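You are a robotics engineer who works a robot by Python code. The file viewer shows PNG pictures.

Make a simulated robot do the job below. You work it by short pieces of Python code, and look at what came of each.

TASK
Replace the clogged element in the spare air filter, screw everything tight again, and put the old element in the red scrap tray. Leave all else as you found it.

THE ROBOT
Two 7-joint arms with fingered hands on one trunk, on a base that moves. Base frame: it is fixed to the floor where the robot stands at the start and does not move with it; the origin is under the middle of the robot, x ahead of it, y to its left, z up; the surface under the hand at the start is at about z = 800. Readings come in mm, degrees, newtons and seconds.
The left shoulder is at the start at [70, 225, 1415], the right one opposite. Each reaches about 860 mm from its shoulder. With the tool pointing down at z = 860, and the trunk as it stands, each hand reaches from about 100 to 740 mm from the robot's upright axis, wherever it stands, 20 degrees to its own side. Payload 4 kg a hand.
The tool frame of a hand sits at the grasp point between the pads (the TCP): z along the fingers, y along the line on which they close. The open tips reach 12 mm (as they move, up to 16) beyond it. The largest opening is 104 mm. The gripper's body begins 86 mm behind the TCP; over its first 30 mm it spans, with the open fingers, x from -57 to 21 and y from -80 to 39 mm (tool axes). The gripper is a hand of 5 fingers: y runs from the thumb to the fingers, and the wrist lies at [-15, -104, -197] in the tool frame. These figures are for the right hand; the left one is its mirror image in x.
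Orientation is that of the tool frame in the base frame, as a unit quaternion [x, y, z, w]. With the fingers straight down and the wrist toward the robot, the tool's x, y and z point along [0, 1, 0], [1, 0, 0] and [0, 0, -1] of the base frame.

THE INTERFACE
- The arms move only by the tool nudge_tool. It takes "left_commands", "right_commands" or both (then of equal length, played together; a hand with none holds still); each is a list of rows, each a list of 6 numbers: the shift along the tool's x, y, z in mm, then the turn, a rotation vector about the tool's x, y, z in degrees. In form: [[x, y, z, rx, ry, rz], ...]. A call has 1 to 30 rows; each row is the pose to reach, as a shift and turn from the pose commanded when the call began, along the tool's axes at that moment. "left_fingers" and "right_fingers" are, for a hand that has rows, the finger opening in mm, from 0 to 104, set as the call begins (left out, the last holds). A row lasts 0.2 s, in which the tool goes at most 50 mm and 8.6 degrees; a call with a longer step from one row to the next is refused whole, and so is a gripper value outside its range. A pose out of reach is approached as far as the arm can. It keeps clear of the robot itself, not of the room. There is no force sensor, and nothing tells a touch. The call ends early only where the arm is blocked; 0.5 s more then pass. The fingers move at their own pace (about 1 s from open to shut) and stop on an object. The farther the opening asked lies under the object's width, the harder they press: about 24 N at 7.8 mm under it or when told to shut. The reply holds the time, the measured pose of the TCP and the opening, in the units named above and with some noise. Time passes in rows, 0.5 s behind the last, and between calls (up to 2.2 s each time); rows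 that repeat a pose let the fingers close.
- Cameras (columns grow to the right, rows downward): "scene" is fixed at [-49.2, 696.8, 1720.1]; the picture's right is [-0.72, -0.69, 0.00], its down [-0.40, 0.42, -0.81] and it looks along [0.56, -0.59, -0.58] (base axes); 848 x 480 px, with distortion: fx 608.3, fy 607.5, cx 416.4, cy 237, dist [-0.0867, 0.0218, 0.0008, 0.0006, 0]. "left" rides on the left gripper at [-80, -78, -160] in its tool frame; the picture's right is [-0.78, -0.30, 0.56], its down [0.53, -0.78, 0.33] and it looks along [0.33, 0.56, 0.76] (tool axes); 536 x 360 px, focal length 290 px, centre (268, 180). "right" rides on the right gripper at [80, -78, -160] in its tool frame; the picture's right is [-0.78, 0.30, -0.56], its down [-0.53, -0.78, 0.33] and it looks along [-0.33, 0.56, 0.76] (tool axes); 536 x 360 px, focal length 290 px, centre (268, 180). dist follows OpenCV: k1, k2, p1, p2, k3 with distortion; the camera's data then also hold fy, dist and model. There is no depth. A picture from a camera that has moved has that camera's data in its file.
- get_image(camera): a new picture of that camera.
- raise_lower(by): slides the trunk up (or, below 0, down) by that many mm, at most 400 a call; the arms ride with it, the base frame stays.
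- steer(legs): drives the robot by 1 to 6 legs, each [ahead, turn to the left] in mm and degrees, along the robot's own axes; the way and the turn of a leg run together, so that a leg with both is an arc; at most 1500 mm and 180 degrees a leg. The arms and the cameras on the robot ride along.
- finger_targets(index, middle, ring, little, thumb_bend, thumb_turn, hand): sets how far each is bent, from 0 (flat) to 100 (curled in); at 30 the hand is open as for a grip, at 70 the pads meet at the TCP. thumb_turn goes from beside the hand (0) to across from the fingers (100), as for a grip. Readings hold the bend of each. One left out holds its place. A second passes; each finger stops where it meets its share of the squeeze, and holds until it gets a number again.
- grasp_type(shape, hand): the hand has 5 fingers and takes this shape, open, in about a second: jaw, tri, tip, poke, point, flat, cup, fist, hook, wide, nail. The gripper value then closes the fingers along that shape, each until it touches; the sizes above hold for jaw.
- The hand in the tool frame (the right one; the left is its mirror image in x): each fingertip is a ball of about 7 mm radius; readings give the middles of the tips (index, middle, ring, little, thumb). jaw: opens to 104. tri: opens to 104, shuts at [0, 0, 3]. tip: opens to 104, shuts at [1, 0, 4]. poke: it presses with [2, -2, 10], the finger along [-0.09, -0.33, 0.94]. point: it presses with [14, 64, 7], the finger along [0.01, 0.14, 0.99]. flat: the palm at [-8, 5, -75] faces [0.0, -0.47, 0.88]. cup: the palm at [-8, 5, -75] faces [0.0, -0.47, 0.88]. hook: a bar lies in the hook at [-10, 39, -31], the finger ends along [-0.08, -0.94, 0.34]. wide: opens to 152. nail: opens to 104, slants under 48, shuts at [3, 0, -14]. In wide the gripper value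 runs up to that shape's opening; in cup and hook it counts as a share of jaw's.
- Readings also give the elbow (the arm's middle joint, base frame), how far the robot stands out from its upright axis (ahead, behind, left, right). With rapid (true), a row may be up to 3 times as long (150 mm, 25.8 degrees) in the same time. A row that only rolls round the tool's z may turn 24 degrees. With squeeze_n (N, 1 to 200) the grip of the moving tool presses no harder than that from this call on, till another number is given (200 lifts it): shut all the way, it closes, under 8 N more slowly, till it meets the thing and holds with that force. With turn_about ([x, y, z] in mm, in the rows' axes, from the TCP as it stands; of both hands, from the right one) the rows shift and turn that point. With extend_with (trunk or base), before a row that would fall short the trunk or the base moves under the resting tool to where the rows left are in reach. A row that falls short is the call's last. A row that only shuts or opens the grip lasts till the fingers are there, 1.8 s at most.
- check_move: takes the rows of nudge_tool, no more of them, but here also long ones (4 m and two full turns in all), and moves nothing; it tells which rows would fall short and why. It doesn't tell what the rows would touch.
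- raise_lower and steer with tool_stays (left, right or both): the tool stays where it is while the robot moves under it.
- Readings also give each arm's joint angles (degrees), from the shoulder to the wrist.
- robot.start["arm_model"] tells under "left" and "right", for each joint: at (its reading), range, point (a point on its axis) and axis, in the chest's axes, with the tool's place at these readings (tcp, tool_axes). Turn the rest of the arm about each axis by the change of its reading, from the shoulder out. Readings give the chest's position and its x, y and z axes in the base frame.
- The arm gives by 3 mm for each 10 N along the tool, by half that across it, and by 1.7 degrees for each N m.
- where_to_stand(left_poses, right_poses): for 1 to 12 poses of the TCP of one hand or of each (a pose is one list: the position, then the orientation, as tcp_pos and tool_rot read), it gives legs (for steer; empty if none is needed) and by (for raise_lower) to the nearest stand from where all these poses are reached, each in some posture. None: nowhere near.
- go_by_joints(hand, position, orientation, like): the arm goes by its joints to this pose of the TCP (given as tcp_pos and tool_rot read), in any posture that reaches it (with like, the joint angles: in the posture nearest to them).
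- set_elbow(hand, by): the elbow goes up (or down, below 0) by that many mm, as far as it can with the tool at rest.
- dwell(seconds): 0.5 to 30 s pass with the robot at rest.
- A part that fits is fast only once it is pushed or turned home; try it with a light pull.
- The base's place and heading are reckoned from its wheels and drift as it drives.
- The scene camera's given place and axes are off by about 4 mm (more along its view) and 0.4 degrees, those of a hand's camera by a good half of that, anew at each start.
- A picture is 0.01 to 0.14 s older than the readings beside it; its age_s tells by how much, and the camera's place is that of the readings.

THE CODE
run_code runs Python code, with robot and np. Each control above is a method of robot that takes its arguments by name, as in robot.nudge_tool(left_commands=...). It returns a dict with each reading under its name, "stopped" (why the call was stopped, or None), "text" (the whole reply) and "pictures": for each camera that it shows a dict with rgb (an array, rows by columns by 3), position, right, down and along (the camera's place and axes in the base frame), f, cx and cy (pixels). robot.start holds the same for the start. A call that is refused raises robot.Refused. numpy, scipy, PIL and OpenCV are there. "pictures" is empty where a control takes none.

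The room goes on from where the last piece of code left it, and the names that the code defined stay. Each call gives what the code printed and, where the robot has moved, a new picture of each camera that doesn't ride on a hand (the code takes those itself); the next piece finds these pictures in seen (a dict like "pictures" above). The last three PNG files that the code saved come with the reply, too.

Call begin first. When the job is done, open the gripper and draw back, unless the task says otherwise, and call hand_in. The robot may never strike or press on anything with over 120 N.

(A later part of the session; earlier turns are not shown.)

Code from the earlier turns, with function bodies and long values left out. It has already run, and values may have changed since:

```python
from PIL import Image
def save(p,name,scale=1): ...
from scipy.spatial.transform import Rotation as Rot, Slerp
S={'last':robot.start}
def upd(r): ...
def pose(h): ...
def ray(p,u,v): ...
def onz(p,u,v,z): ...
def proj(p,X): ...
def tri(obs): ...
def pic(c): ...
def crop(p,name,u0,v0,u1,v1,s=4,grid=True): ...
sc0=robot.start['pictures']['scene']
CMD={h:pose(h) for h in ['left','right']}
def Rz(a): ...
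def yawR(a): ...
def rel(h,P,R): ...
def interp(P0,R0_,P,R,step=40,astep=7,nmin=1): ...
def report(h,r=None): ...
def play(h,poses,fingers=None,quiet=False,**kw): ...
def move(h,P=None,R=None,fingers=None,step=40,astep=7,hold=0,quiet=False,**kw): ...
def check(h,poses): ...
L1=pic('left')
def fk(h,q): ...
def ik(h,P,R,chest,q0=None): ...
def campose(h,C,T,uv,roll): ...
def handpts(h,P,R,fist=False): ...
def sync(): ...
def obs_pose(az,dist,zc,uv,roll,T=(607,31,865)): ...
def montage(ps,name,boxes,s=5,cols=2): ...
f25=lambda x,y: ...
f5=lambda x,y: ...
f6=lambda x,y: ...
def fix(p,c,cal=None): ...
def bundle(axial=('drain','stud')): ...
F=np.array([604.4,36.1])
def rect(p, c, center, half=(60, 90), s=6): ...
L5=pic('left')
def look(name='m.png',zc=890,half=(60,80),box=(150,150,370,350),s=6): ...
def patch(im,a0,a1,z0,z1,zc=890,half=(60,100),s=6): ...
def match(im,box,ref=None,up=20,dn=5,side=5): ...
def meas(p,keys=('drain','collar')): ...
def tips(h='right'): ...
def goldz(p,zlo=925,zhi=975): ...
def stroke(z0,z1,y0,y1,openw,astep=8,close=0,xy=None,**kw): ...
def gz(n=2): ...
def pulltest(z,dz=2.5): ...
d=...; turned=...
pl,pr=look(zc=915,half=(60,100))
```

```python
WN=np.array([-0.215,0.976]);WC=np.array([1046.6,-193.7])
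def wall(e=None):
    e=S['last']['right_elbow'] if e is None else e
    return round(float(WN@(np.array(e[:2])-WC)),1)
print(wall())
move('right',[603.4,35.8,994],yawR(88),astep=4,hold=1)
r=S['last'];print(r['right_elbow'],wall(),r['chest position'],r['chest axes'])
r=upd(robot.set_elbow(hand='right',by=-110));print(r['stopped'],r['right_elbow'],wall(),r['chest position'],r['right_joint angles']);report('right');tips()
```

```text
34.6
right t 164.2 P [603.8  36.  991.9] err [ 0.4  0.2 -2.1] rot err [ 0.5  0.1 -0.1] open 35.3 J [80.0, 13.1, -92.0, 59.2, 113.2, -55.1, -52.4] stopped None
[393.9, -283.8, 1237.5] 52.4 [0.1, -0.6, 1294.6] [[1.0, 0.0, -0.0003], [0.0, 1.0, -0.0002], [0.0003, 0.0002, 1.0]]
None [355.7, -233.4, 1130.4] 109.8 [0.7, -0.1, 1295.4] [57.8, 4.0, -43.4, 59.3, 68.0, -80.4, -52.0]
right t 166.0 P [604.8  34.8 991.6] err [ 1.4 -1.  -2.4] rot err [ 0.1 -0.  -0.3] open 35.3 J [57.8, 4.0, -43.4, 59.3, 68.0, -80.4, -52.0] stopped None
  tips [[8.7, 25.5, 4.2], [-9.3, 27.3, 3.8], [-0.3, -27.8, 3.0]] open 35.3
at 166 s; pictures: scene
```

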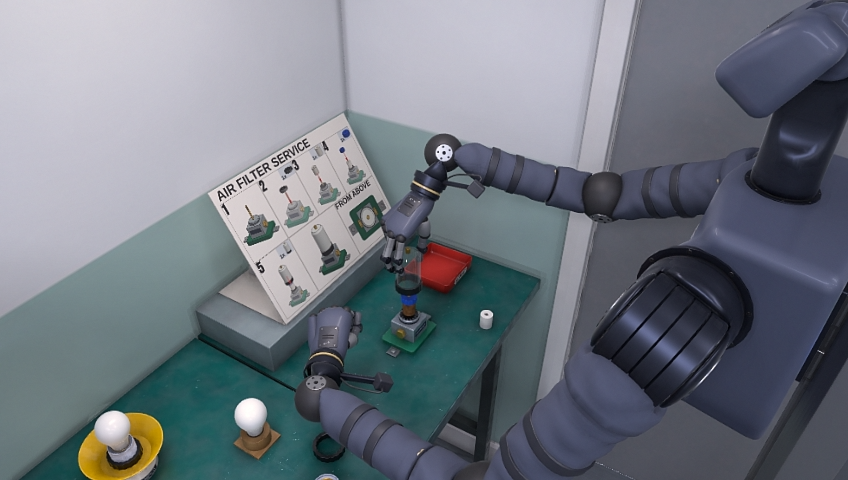

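```python
def report(h,r=None):
    P,R=pose(h);Pc,Rc=CMD[h];r=S['last']
    print(h,'t',r['time_s'],'P',P,'err',P-Pc,'rot',(R*Rc.inv()).as_rotvec(degrees=True),'open',r[h+'_opening'],'J',np.round(r[h+'_joint angles']).astype(int).tolist(),'wall',wall(),r['stopped'] or '')
for J in [[64.8,16.4,-84.1,74.4,55.7,-46.5,18.7],[60.4,8.5,-80.7,76.5,25.4,-73.5,72.1],[56.3,13.8,-58.9,78.1,51.9,-64.4,1.3],[74.2,8.7,-94.9,49.7,116.2,-52.7,-62.9]]:
    print(wall(fk('right',J)[2][3]))
CMD['right']=(np.array([603.4,35.8,994]),yawR(88))
for y in [68,48,30]:
    move('right',[603.4,35.8,994],yawR(y),astep=5)
    if wall()<65:break
pl,pr=look(zc=915,half=(60,100));LB=pl;RB=pr
```

```text
44.2
88.9
59.5
81.8
right t 167.2 P [605.   34.4 991.8] err [ 1.6 -1.4 -2.2] rot [ 0.1 -0.  -0.3] open 35.3 J [53, 7, -44, 71, 56, -75, -27] wall 95.0 
right t 168.4 P [604.4  34.8 991.2] err [ 1.  -1.  -2.8] rot [0.2 0.2 0.1] open 35.3 J [49, 7, -44, 80, 41, -74, -3] wall 94.9 
right t 169.5 P [605.1  34.5 991.1] err [ 1.7 -1.3 -2.9] rot [ 0.2 -0.1 -0. ] open 35.3 J [47, 5, -45, 84, 26, -78, 18] wall 108.8
at 170 s; pictures: scene
```

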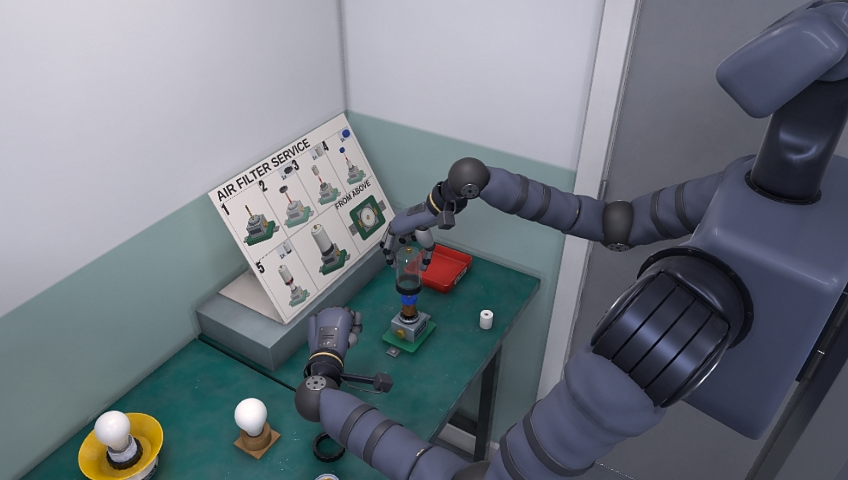

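```python
def avgpose(h,n=5):
    Ps=[];Rs=[]
    for i in range(n):
        upd(robot.dwell(seconds=0.5));P,R=pose(h);Ps.append(P);Rs.append(R.as_quat())
    return np.mean(Ps,0),Rot.from_quat(Rs).mean(),np.std(Ps,0)
def resync(h,n=5):
    P,R,sd=avgpose(h,n);print('resync',P,P-CMD[h][0],(R*CMD[h][1].inv()).as_rotvec(degrees=True),'sd',sd);CMD[h]=(P,R)
resync('right',6)
move('right',[603.4,35.8,992],yawR(30),hold=2)
pl,pr=look(zc=915,half=(60,100),s=5);LB=pl;RB=pr
```

```text
resync [604.9  34.9 992.5] [ 1.5 -0.9 -1.5] [ 0.1 -0.1  0.2] sd [0.  0.1 0. ]
right t 173.2 P [603.1  35.6 990.3] err [-0.3 -0.2 -1.7] rot [ 0.1 -0.1 -0.5] open 35.3 J [47, 5, -45, 84, 26, -78, 18] wall 110.0
at 173 s; pictures: scene, m.png
```

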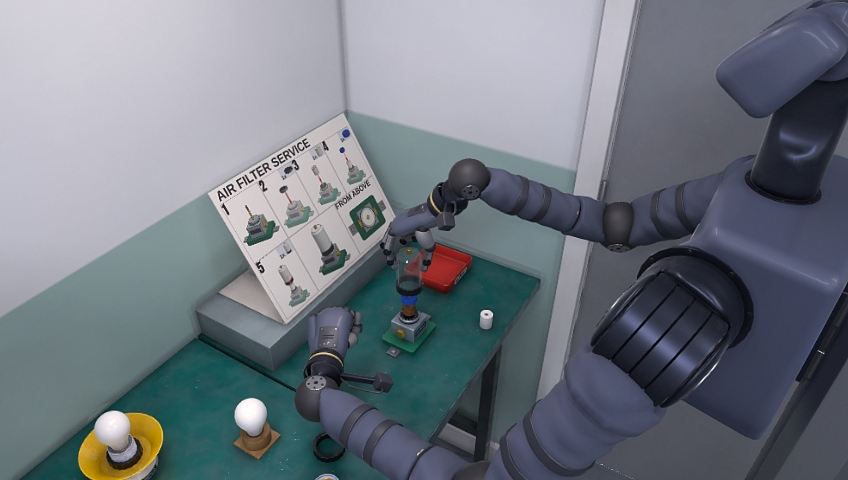

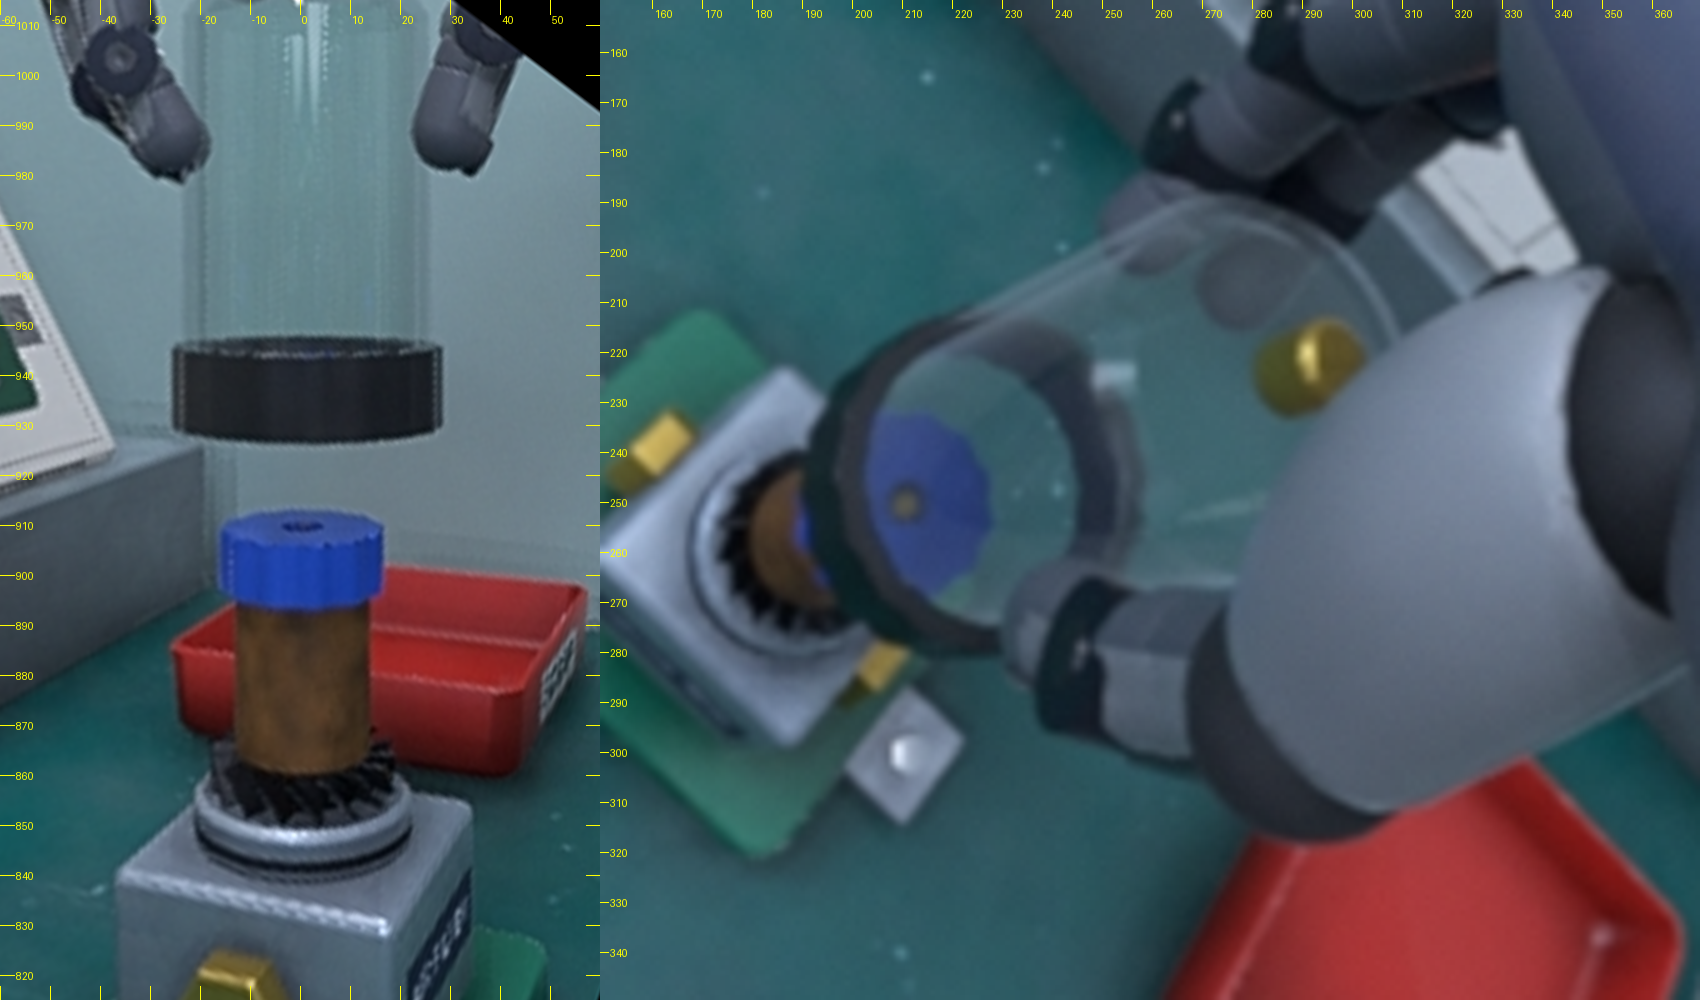

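```python
CMD['right']=(CMD['right'][0]+[0,0,-1.0],CMD['right'][1])
BW=np.array([485,85.])
move('right',[*BW,990],yawR(30),step=25)
move('right',[*BW,875],step=20,hold=2);tips()
pr=pic('right');save(pr,'right.png',2)
pl=pic('left');save(pl,'left.png',2)
```

```text
right t 174.9 P [483.   84.6 992.3] err [-2.  -0.4  2.3] rot [-0.2  0.1 -0.4] open 35.2 J [38, 3, -53, 104, 16, -90, 32] wall 130.6 
right t 176.7 P [484.3  87.5 876.2] err [-0.7  2.5  1.2] rot [-0.2  0.3 -0.3] open 35.2 J [30, 5, -58, 93, 10, -73, 31] wall 127.6 
  tips [[8.7, 25.5, 4.2], [-9.3, 27.3, 3.8], [-0.3, -27.8, 3.0]] open 35.2
at 177 s; pictures: scene, right.png, left.png
```

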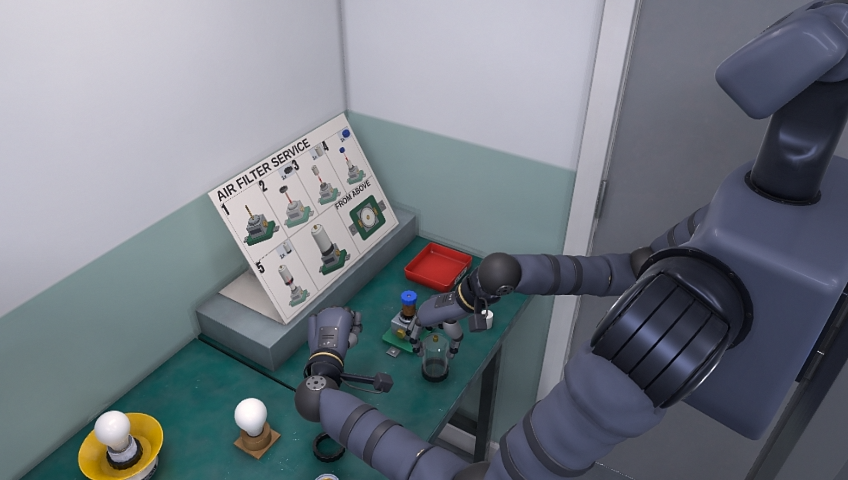

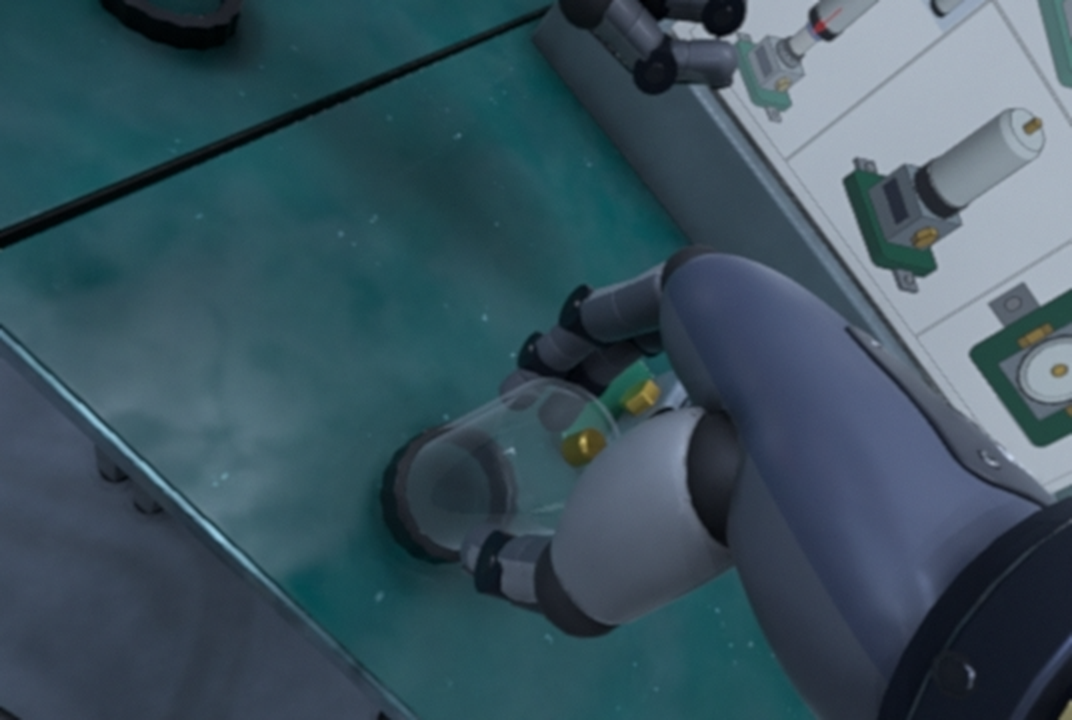

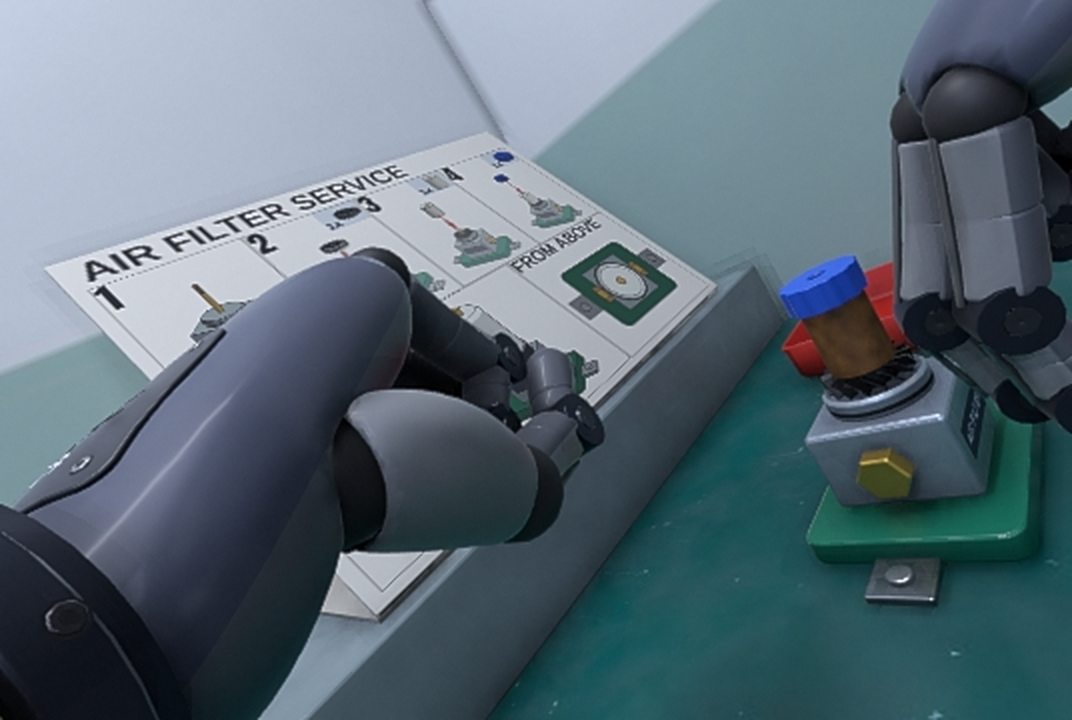

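```python
for z in [868,865,863,861]:
    move('right',[*BW,z],step=3,hold=2)
tips()
```

```text
right t 177.8 P [484.6  85.7 869.4] err [-0.4  0.7  1.4] rot [-0.2  0.3 -0.3] open 35.2 J [30, 5, -58, 92, 10, -72, 31] wall 127.6 
right t 178.5 P [483.5  85.5 866.4] err [-1.5  0.5  1.4] rot [-0.2  0.1 -0.3] open 35.2 J [29, 6, -58, 92, 9, -71, 31] wall 125.7 
right t 179.2 P [485.3  86.  864.4] err [0.3 1.  1.4] rot [-0.2  0.3 -0.3] open 35.2 J [29, 6, -58, 92, 9, -71, 31] wall 125.7 
right t 179.9 P [485.5  85.1 862.5] err [0.5 0.1 1.5] rot [-0.2  0.3 -0.3] open 35.2 J [29, 5, -58, 92, 9, -70, 31] wall 130.7 
  tips [[8.7, 25.5, 4.2], [-8.3, 27.6, 4.2], [-0.3, -27.8, 3.0]] open 35.2
at 180 s; pictures: scene
```

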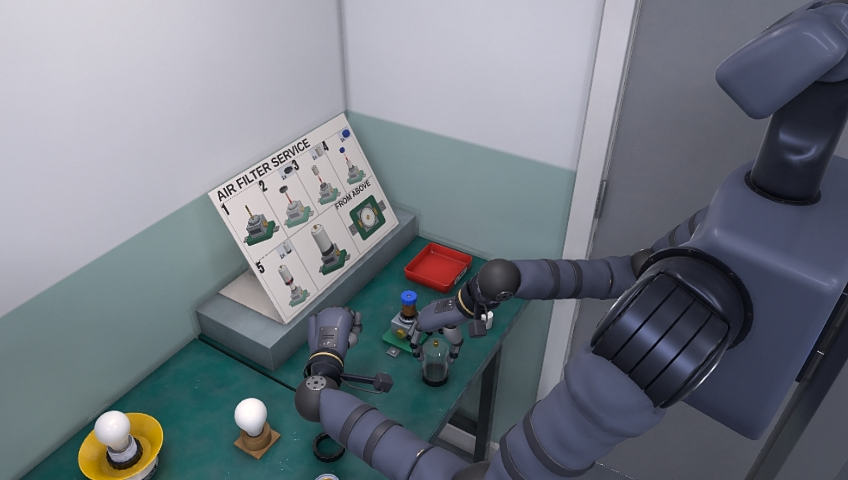

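```python
for z in [859,857]:
    move('right',[*BW,z],step=3,hold=2);tips()
    if pose('right')[0][2]-z>2.6:break
```

```text
right t 180.6 P [485.6  85.4 861.2] err [0.6 0.4 2.2] rot [-0.2  0.1 -0.3] open 35.2 J [29, 5, -58, 91, 9, -70, 32] wall 130.7 
  tips [[8.7, 25.5, 4.2], [-8.3, 27.6, 4.2], [-0.3, -27.8, 3.0]] open 35.2
right t 181.3 P [485.4  85.4 860.8] err [0.4 0.4 3.8] rot [-0.1  0.1 -0.3] open 35.2 J [29, 5, -58, 91, 9, -70, 32] wall 132.3 
  tips [[8.7, 25.5, 4.2], [-8.3, 27.6, 4.2], [-0.3, -27.8, 3.0]] open 35.2
at 181 s; pictures: scene
```

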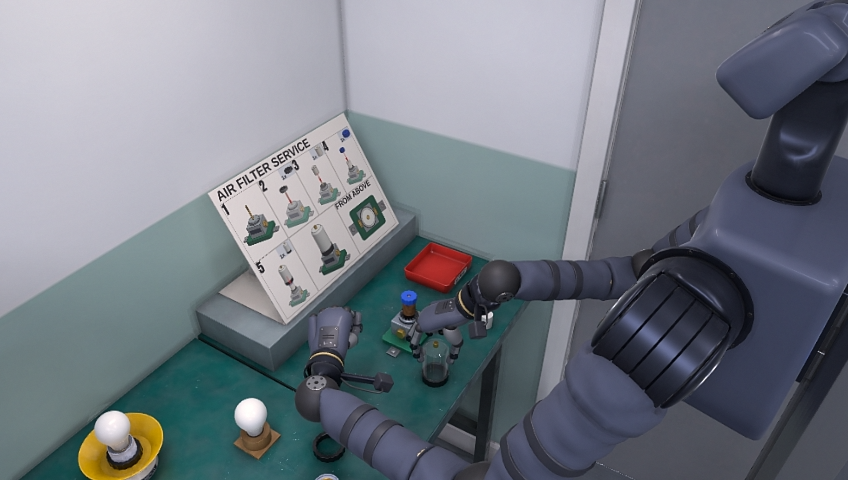

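```python
move('right',[*BW,859.5],hold=1,quiet=True)
RBset=pic('right');PBset=pose('right')
move('right',fingers=72,hold=4)
RBopen=pic('right')
move('right',[*BW,945],step=15)
RBup=pic('right')
move('right',[*F,945],yawR(30),fingers=54,step=25,hold=2)
pl,pr=look(zc=890,half=(60,80),s=6);RN0=pr;LN0=pl
```

```text
right t 183.8 P [485.4  85.3 861.2] err [0.4 0.3 1.7] rot [-0.2  0.3 -0.3] open 72.3 J [29, 5, -58, 91, 9, -70, 31] wall 130.0 
right t 185.5 P [484.3  86.1 945.4] err [-0.7  1.1  0.4] rot [-0.2  0.1 -0.3] open 72.3 J [35, 4, -55, 101, 14, -84, 31] wall 125.0 
right t 187.2 P [604.5  34.7 946.8] err [ 0.1 -1.4  1.8] rot [-0.2  0.3 -0.3] open 53.9 J [44, 6, -47, 80, 25, -72, 18] wall 111.8
at 187 s; pictures: scene, m.png
```

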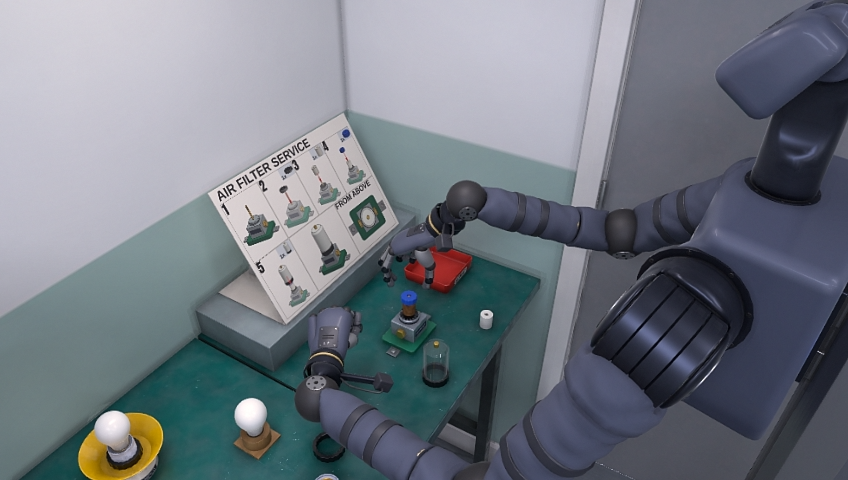

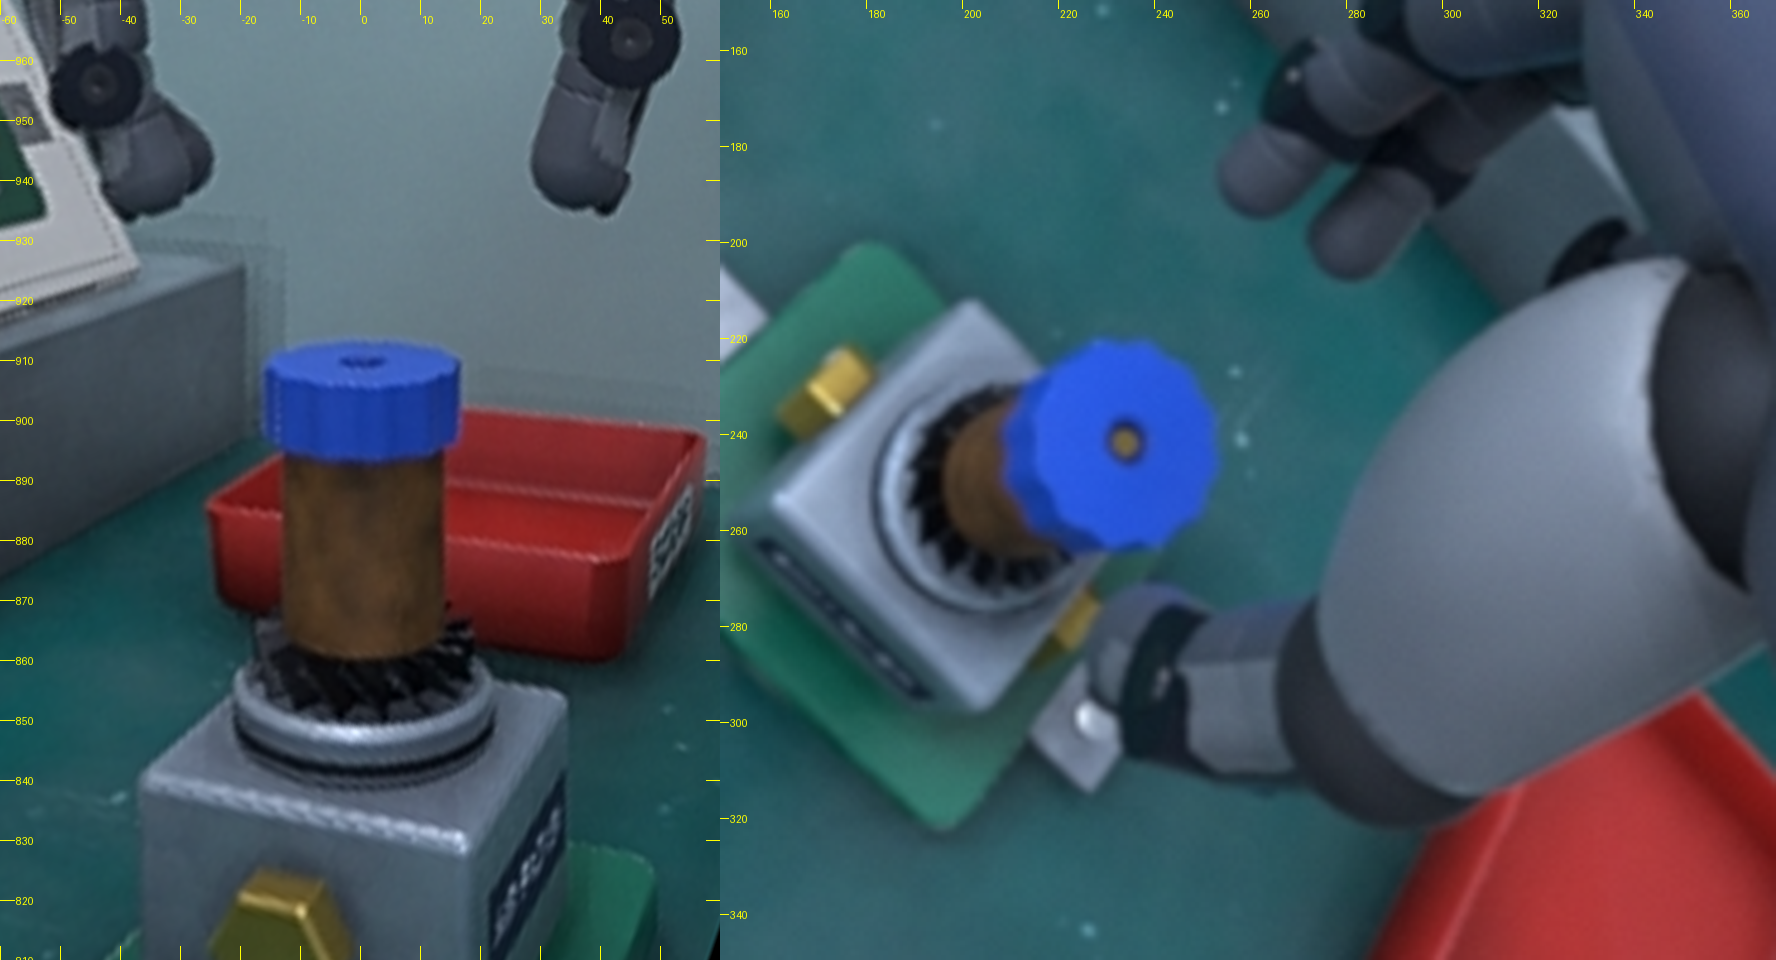

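```python
CMD['right']=(CMD['right'][0]+[0,0,1.3],Rot.from_rotvec([-0.2,0.2,-0.3],degrees=True)*CMD['right'][1])
def regL(p):
    q=dict(L5);q['rgb']=p['rgb']
    for it in range(2):
        im=np.array(rect(q,'left',[*F0,890],(60,100),6))
        b,s=match(im,(-38,20,796,826),up=6,dn=5.9,side=6)
        d=np.r_[F0,0]-L5['position'];d[2]=0;d/=np.linalg.norm(d);e=np.array([d[1],-d[0],0])
        q['position']=q['position']-e*b[0]-np.array([0,0,b[1]])
    return q
F0=F.copy()
def look(name='m.png',zc=890,half=(60,80),box=(150,150,370,350),s=6):
    pl=regL(pic('left'));pr=pic('right')
    a=rect(pl,'left',[*F0,zc],half,s)
    crop(pr,'_t.png',*box,s=a.height/(box[3]-box[1]));b=Image.open('_t.png').copy()
    import os;os.remove('_t.png')
    M=Image.new('RGB',(a.width+b.width,a.height));M.paste(a,(0,0));M.paste(b,(a.width,0));M.save(name)
    return pl,pr
def blue(p):
    im=np.array(rect(p,'left',[*F0,900],(40,60),6)).astype(float)
    m=(im[...,2]-np.maximum(im[...,0],im[...,1])>35)
    col=m[:,int(34*6):int(46*6)].mean(1)>0.5
    ys=np.where(col)[0]
    if len(ys)==0:return None
    mid=(ys.min()+ys.max())//2
    xs=np.where(m[mid-6:mid+12].mean(0)>0.5)[0]
    return dict(top=round(960-ys.min()/6,1),bot=round(960-(ys.max()+1)/6,1),l=round(xs.min()/6-40,1),r=round((xs.max()+1)/6-40,1))
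print(blue(regL(LN0)),blue(regL(L5)))
F=np.array([604.0,36.0])
move('right',[*F,945],yawR(-30))
move('right',[*F,906.5],step=10,hold=2)
pl,pr=look('a.png',half=(50,60),s=7,box=(190,160,330,300))
move('right',fingers=0,hold=4);tips()
pl,pr=look('b.png',half=(50,60),s=7,box=(190,160,330,300))
```

```text
{'top': np.float64(911.5), 'bot': np.float64(890.7), 'l': np.float64(-16.8), 'r': np.float64(16.5)} {'top': np.float64(911.3), 'bot': np.float64(891.3), 'l': np.float64(-16.5), 'r': np.float64(15.8)}
right t 189.4 P [603.   36.3 943.4] err [-1.   0.3 -1.6] rot [ 0.2 -0.1  0.3] open 53.9 J [52, -5, -60, 69, 4, -97, 82] wall 167.2 
right t 190.8 P [601.9  36.4 905.8] err [-2.1  0.4 -0.7] rot [ 0.1 -0.1 -0.3] open 53.9 J [53, -4, -68, 65, 9, -92, 88] wall 161.5 
right t 193.4 P [604.2  36.5 905.4] err [ 0.2  0.5 -1.1] rot [-0.  -0.2 -0.3] open 20.8 J [53, -4, -68, 65, 9, -92, 88] wall 161.5 
  tips [[9.9, 18.5, 3.3], [-9.7, 19.5, 4.5], [0.5, -20.0, 2.8]] open 20.8
at 193 s; pictures: scene, a.png, b.png
```

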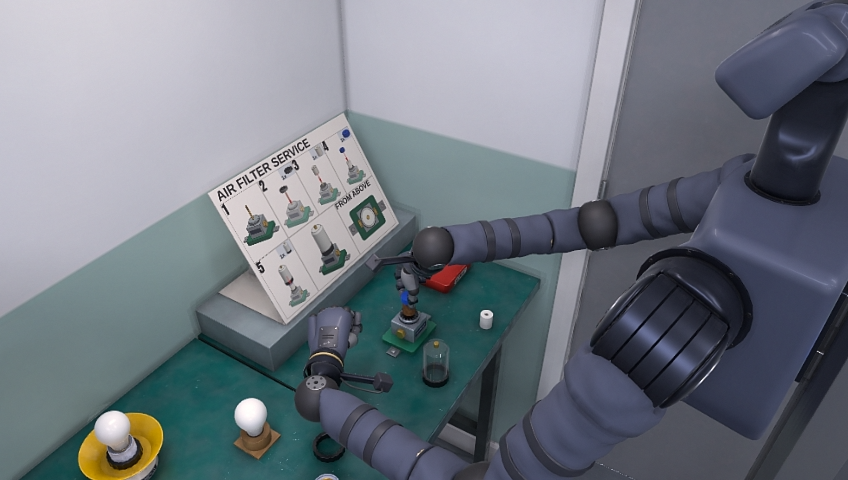

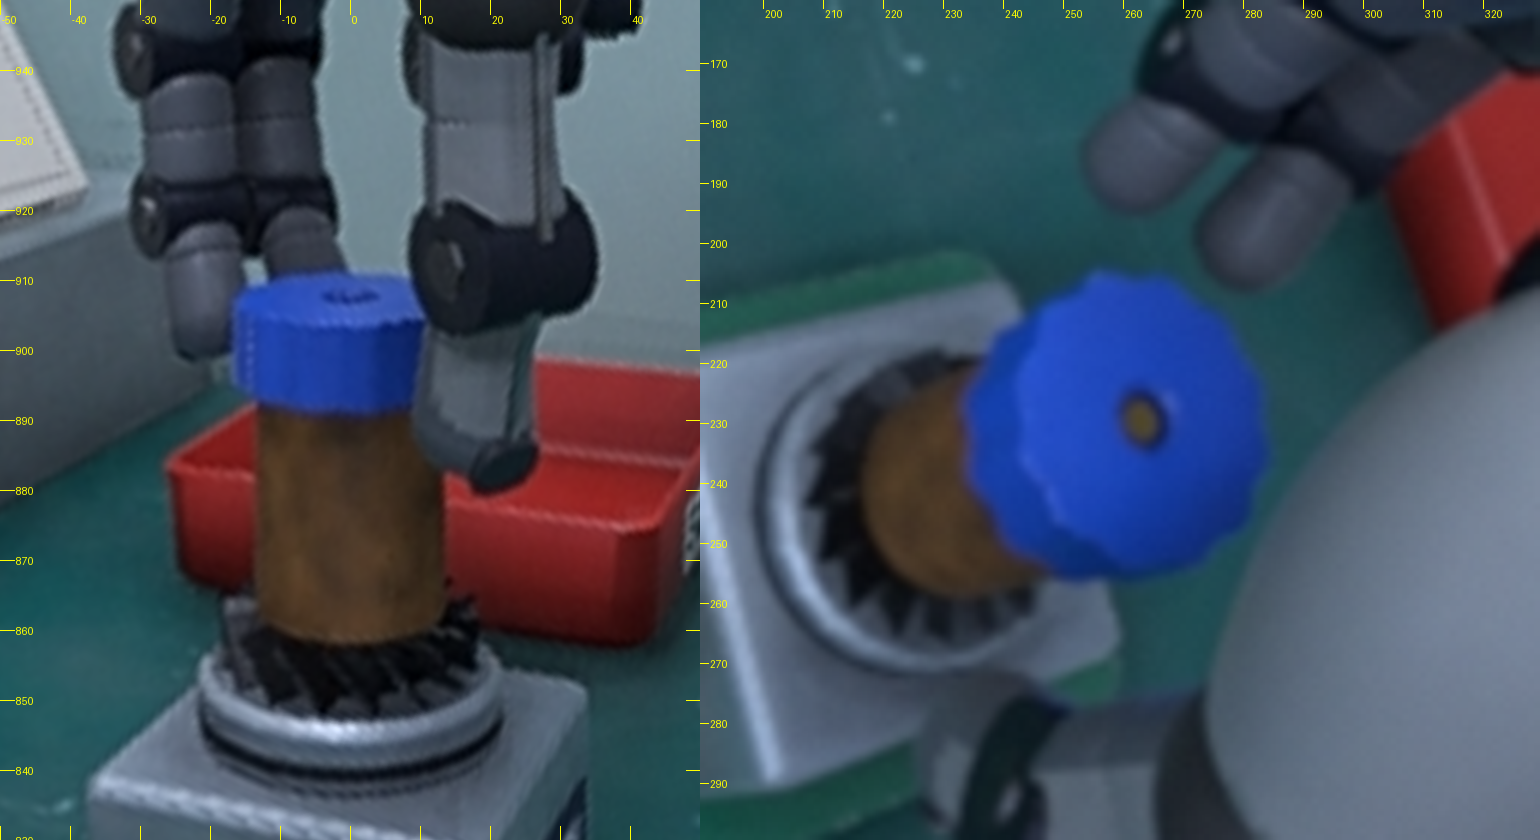

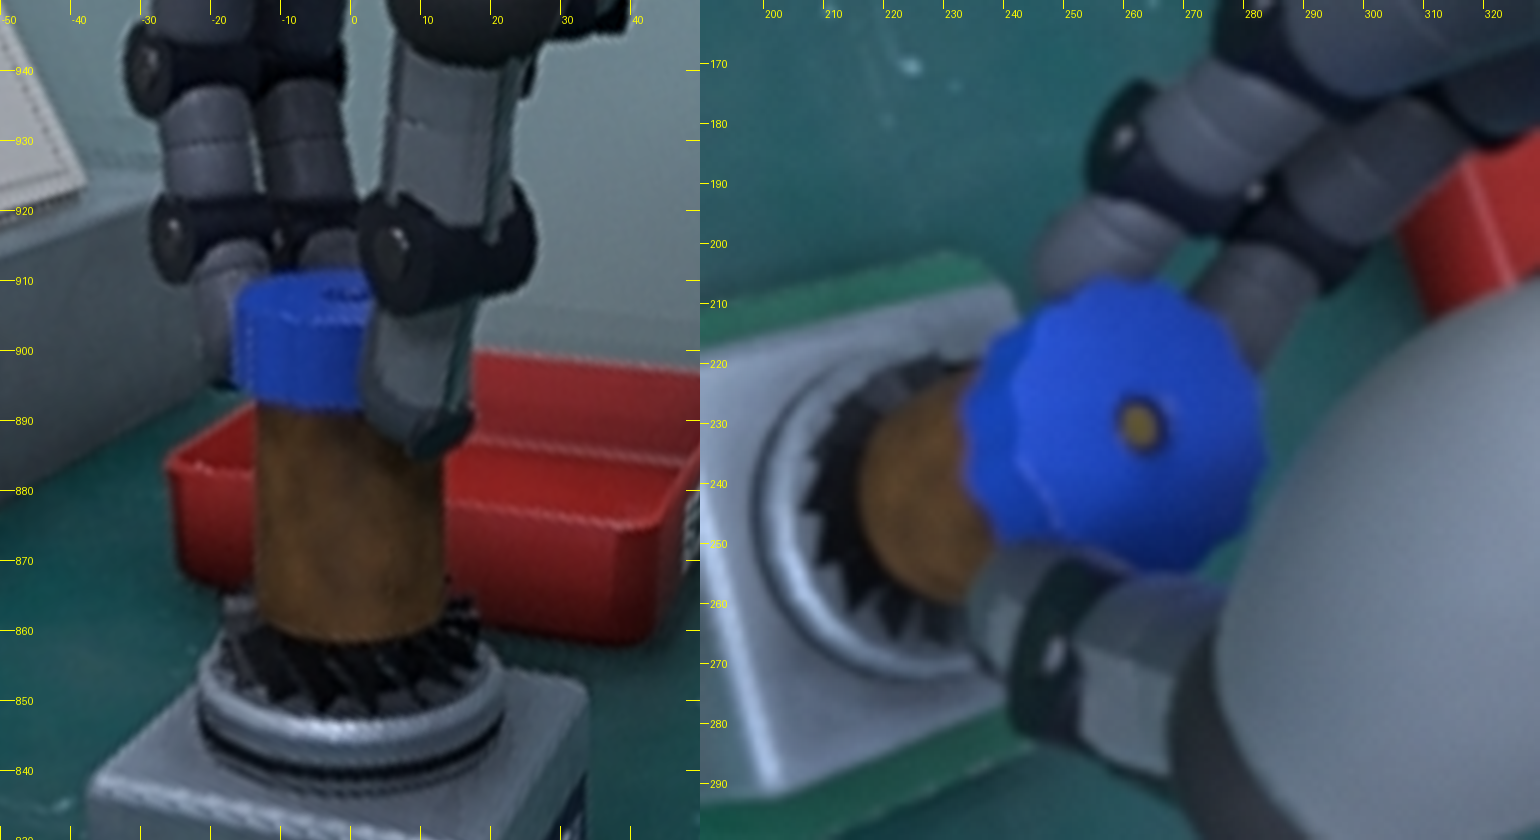

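```python
def blue(p):
    im=np.array(rect(p,'left',[*F0,900],(40,60),6)).astype(float)
    m=(im[...,2]-np.maximum(im[...,0],im[...,1])>35)
    col=m[:,int(36*6):int(44*6)].mean(1)>0.5
    ys=np.where(col)[0]
    if len(ys)==0:return None
    mid=(ys.min()+ys.max())//2
    xs=np.where(m[mid-6:mid+12].mean(0)>0.5)[0]
    return dict(top=round(float(960-ys.min()/6),1),bot=round(float(960-(ys.max()+1)/6),1),l=round(float(xs.min()/6-40),1),r=round(float((xs.max()+1)/6-40),1))
NB=dict(half=(50,60),s=7,box=(190,160,330,300))
for y in [-22,-14,-6,5]:
    move('right',[*F,906.6],yawR(y),astep=4,hold=1,quiet=True);tips()
move('right',[*F,906.7],yawR(35),astep=6,hold=1);tips()
pl,pr=look('a.png',**NB);print(blue(pl))
move('right',[*F,907],yawR(90),astep=7,hold=1);tips()
pl,pr=look('b.png',**NB);print(blue(pl))
nturn=120
```

```text
tips [[8.3, 18.9, 3.7], [-9.7, 18.1, 4.1], [3.5, -20.5, 2.8]] open 20.5
  tips [[8.3, 18.9, 3.7], [-10.0, 17.2, 3.6], [3.5, -20.5, 2.8]] open 20.4
  tips [[8.3, 18.9, 3.7], [-11.0, 18.5, 3.8], [2.0, -20.1, 2.1]] open 20.1
  tips [[9.4, 17.3, 4.5], [-9.7, 18.9, 4.9], [-0.8, -20.2, 2.4]] open 20.1
right t 198.6 P [604.   36.5 907.6] err [0.  0.5 0.9] rot [ 0.2 -0.2 -0.1] open 20.1 J [57, 14, -74, 76, 41, -54, 28] wall 56.2 
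  tips [[9.2, 16.8, 3.9], [-10.2, 18.5, 4.1], [-2.6, -21.2, 2.7]] open 20.1
{'top': 911.5, 'bot': 890.8, 'l': -12.5, 'r': 16.5}
right t 200.6 P [604.5  35.6 906.4] err [ 0.5 -0.4 -0.6] rot [ 0.5 -0.2  0.2] open 20.1 J [62, 7, -68, 48, 91, -63, -62] wall 95.4 
  tips [[9.2, 16.8, 3.9], [-10.2, 18.5, 4.1], [-1.3, -20.7, 2.7]] open 20.1
None
at 201 s; pictures: scene, a.png, b.png
```

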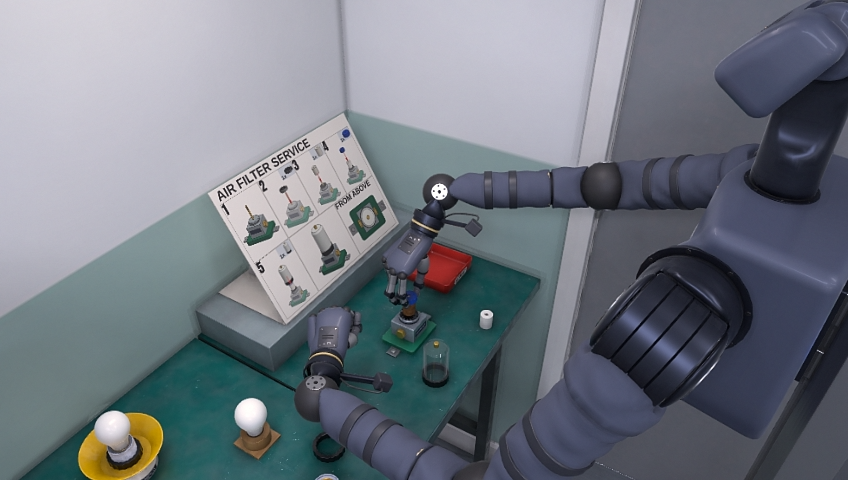

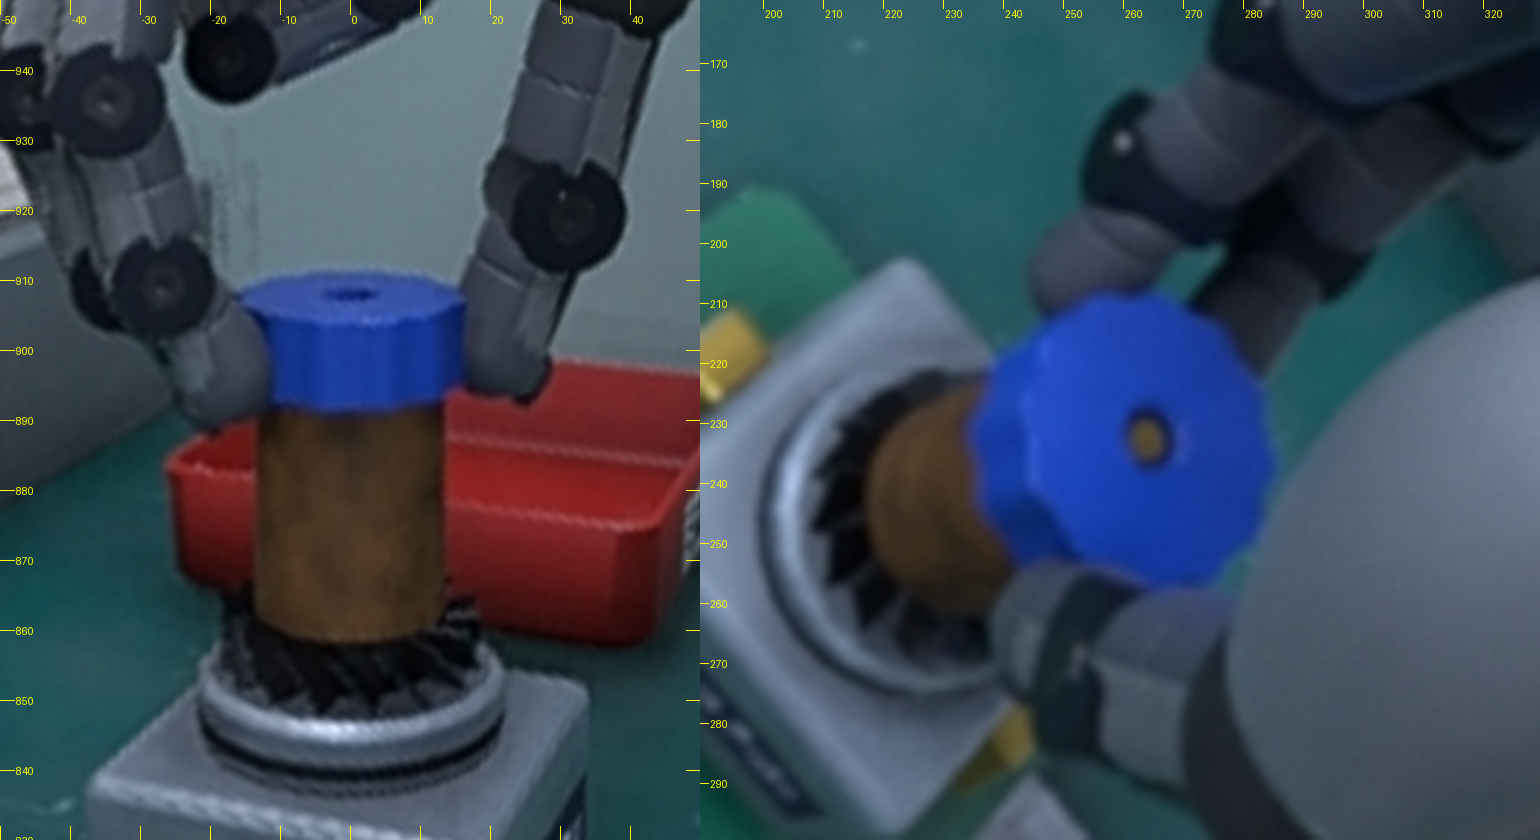

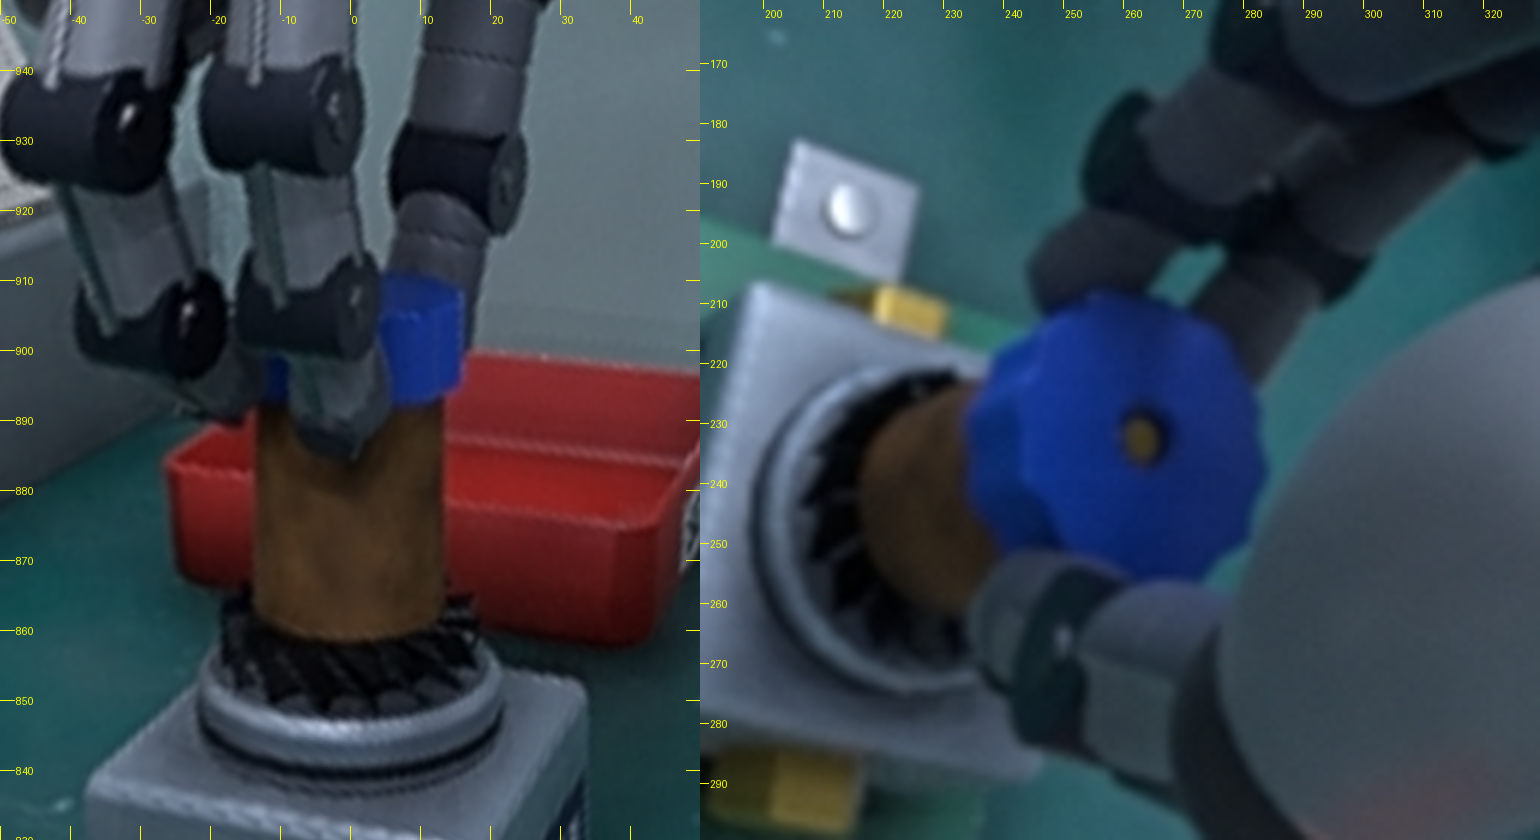

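```python
def bluez(p,a0=7,a1=12):
    im=np.array(rect(p,'left',[*F0,900],(40,60),6)).astype(float)
    m=np.clip((im[...,2]-np.maximum(im[...,0],im[...,1])-15)/25,0,1)[:,int((40+a0)*6):int((40+a1)*6)].mean(1)
    if m.sum()<10:return np.array([np.nan]*2)
    ys=np.arange(len(m))
    return np.array([960-(m*ys).sum()/m.sum()/6,m.sum()/6])
def bz(n=2): return np.mean([bluez(regL(pic('left'))) for i in range(n)],0)
def elbow_to(z):
    by=z-S['last']['right_elbow'][2]
    if by<-8:
        r=upd(robot.set_elbow(hand='right',by=float(by)))
        if r['stopped']:print(r['stopped'])
def stroke(z0,z1,y0,y1,openw,astep=8,close=0,xy=None,ez=1085,**kw):
    xy=F if xy is None else xy
    move('right',fingers=openw,hold=2,quiet=True)
    elbow_to(ez+z0-906)
    r=move('right',[*xy,z0],yawR(y0),astep=8.4,hold=1,quiet=True)
    if r['stopped']: raise RuntimeError('stopped')
    move('right',fingers=close,hold=3,quiet=True,**kw)
    r=move('right',[*xy,(z0+z1)/2],yawR((y0+y1)/2+10*np.sign(y1-y0)*0),astep=astep,quiet=True);w=wall()
    if r['stopped']: raise RuntimeError('stopped')
    r=move('right',[*xy,z1],yawR(y1),astep=astep,hold=1);print('  mid wall',w,end='');tips()
    if r['stopped']: raise RuntimeError('stopped')
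    return r
def pulltestN(z,dz=2.0):
    move('right',hold=1,quiet=True);a=bz();za=pose('right')[0][2]
    move('right',[*F,z+dz],hold=3,quiet=True);b=bz();zb=pose('right')[0][2]
    print('turned',nturn,'nut',a.round(2).tolist(),b.round(2).tolist(),'tcp z',za,zb)
    return b[0]-a[0],a[0]
NZ0=bluez(regL(LN0));print('ref',NZ0,'now',bz(),S['last']['right_elbow'])
zn=907
for k in range(3):
    stroke(zn,zn+0.4,-25,90,48);nturn+=115
    d,a=pulltestN(zn+0.4)
    if not d<1.0: print('FREE?');break
    move('right',[*F,zn+0.4],quiet=True);zn+=0.4
pl,pr=look('a.png',**NB)
```

```text
ref [899.2  20.5] now [900.4  19.4] [363.0, -246.5, 1144.9]
right t 214.3 P [603.3  35.  906.8] err [-0.7 -1.  -0.6] rot [ 0.6 -0.1  0.2] open 19.4 J [61, 6, -65, 48, 87, -65, -62] wall 99.5 
  mid wall 65.9  tips [[9.7, 16.9, 3.9], [-8.6, 18.2, 3.8], [0.0, -20.7, 3.4]] open 19.4
turned 235 nut [900.95, 19.32] [900.67, 19.43] tcp z 906.8 907.3
right t 229.1 P [604.2  37.1 908.1] err [0.2 1.1 0.3] rot [ 0.3 -0.   0. ] open 21.1 J [60, 6, -64, 48, 86, -65, -62] wall 100.1 
  mid wall 71.2  tips [[9.2, 16.9, 4.5], [-9.9, 17.7, 3.9], [-0.5, -20.7, 3.6]] open 21.1
turned 350 nut [900.56, 19.84] [901.2, 19.45] tcp z 908.0 907.9
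right t 245.1 P [603.2  35.1 908.3] err [-0.8 -0.9  0.1] rot [ 0.5 -0.1  0. ] open 19.3 J [61, 6, -64, 48, 87, -65, -62] wall 100.2 
  mid wall 68.1  tips [[8.2, 16.7, 5.5], [-8.7, 18.5, 4.4], [1.4, -21.0, 2.6]] open 19.3
turned 465 nut [901.09, 19.76] [901.05, 19.68] tcp z 908.3 908.4
at 247 s; pictures: scene, a.png
```

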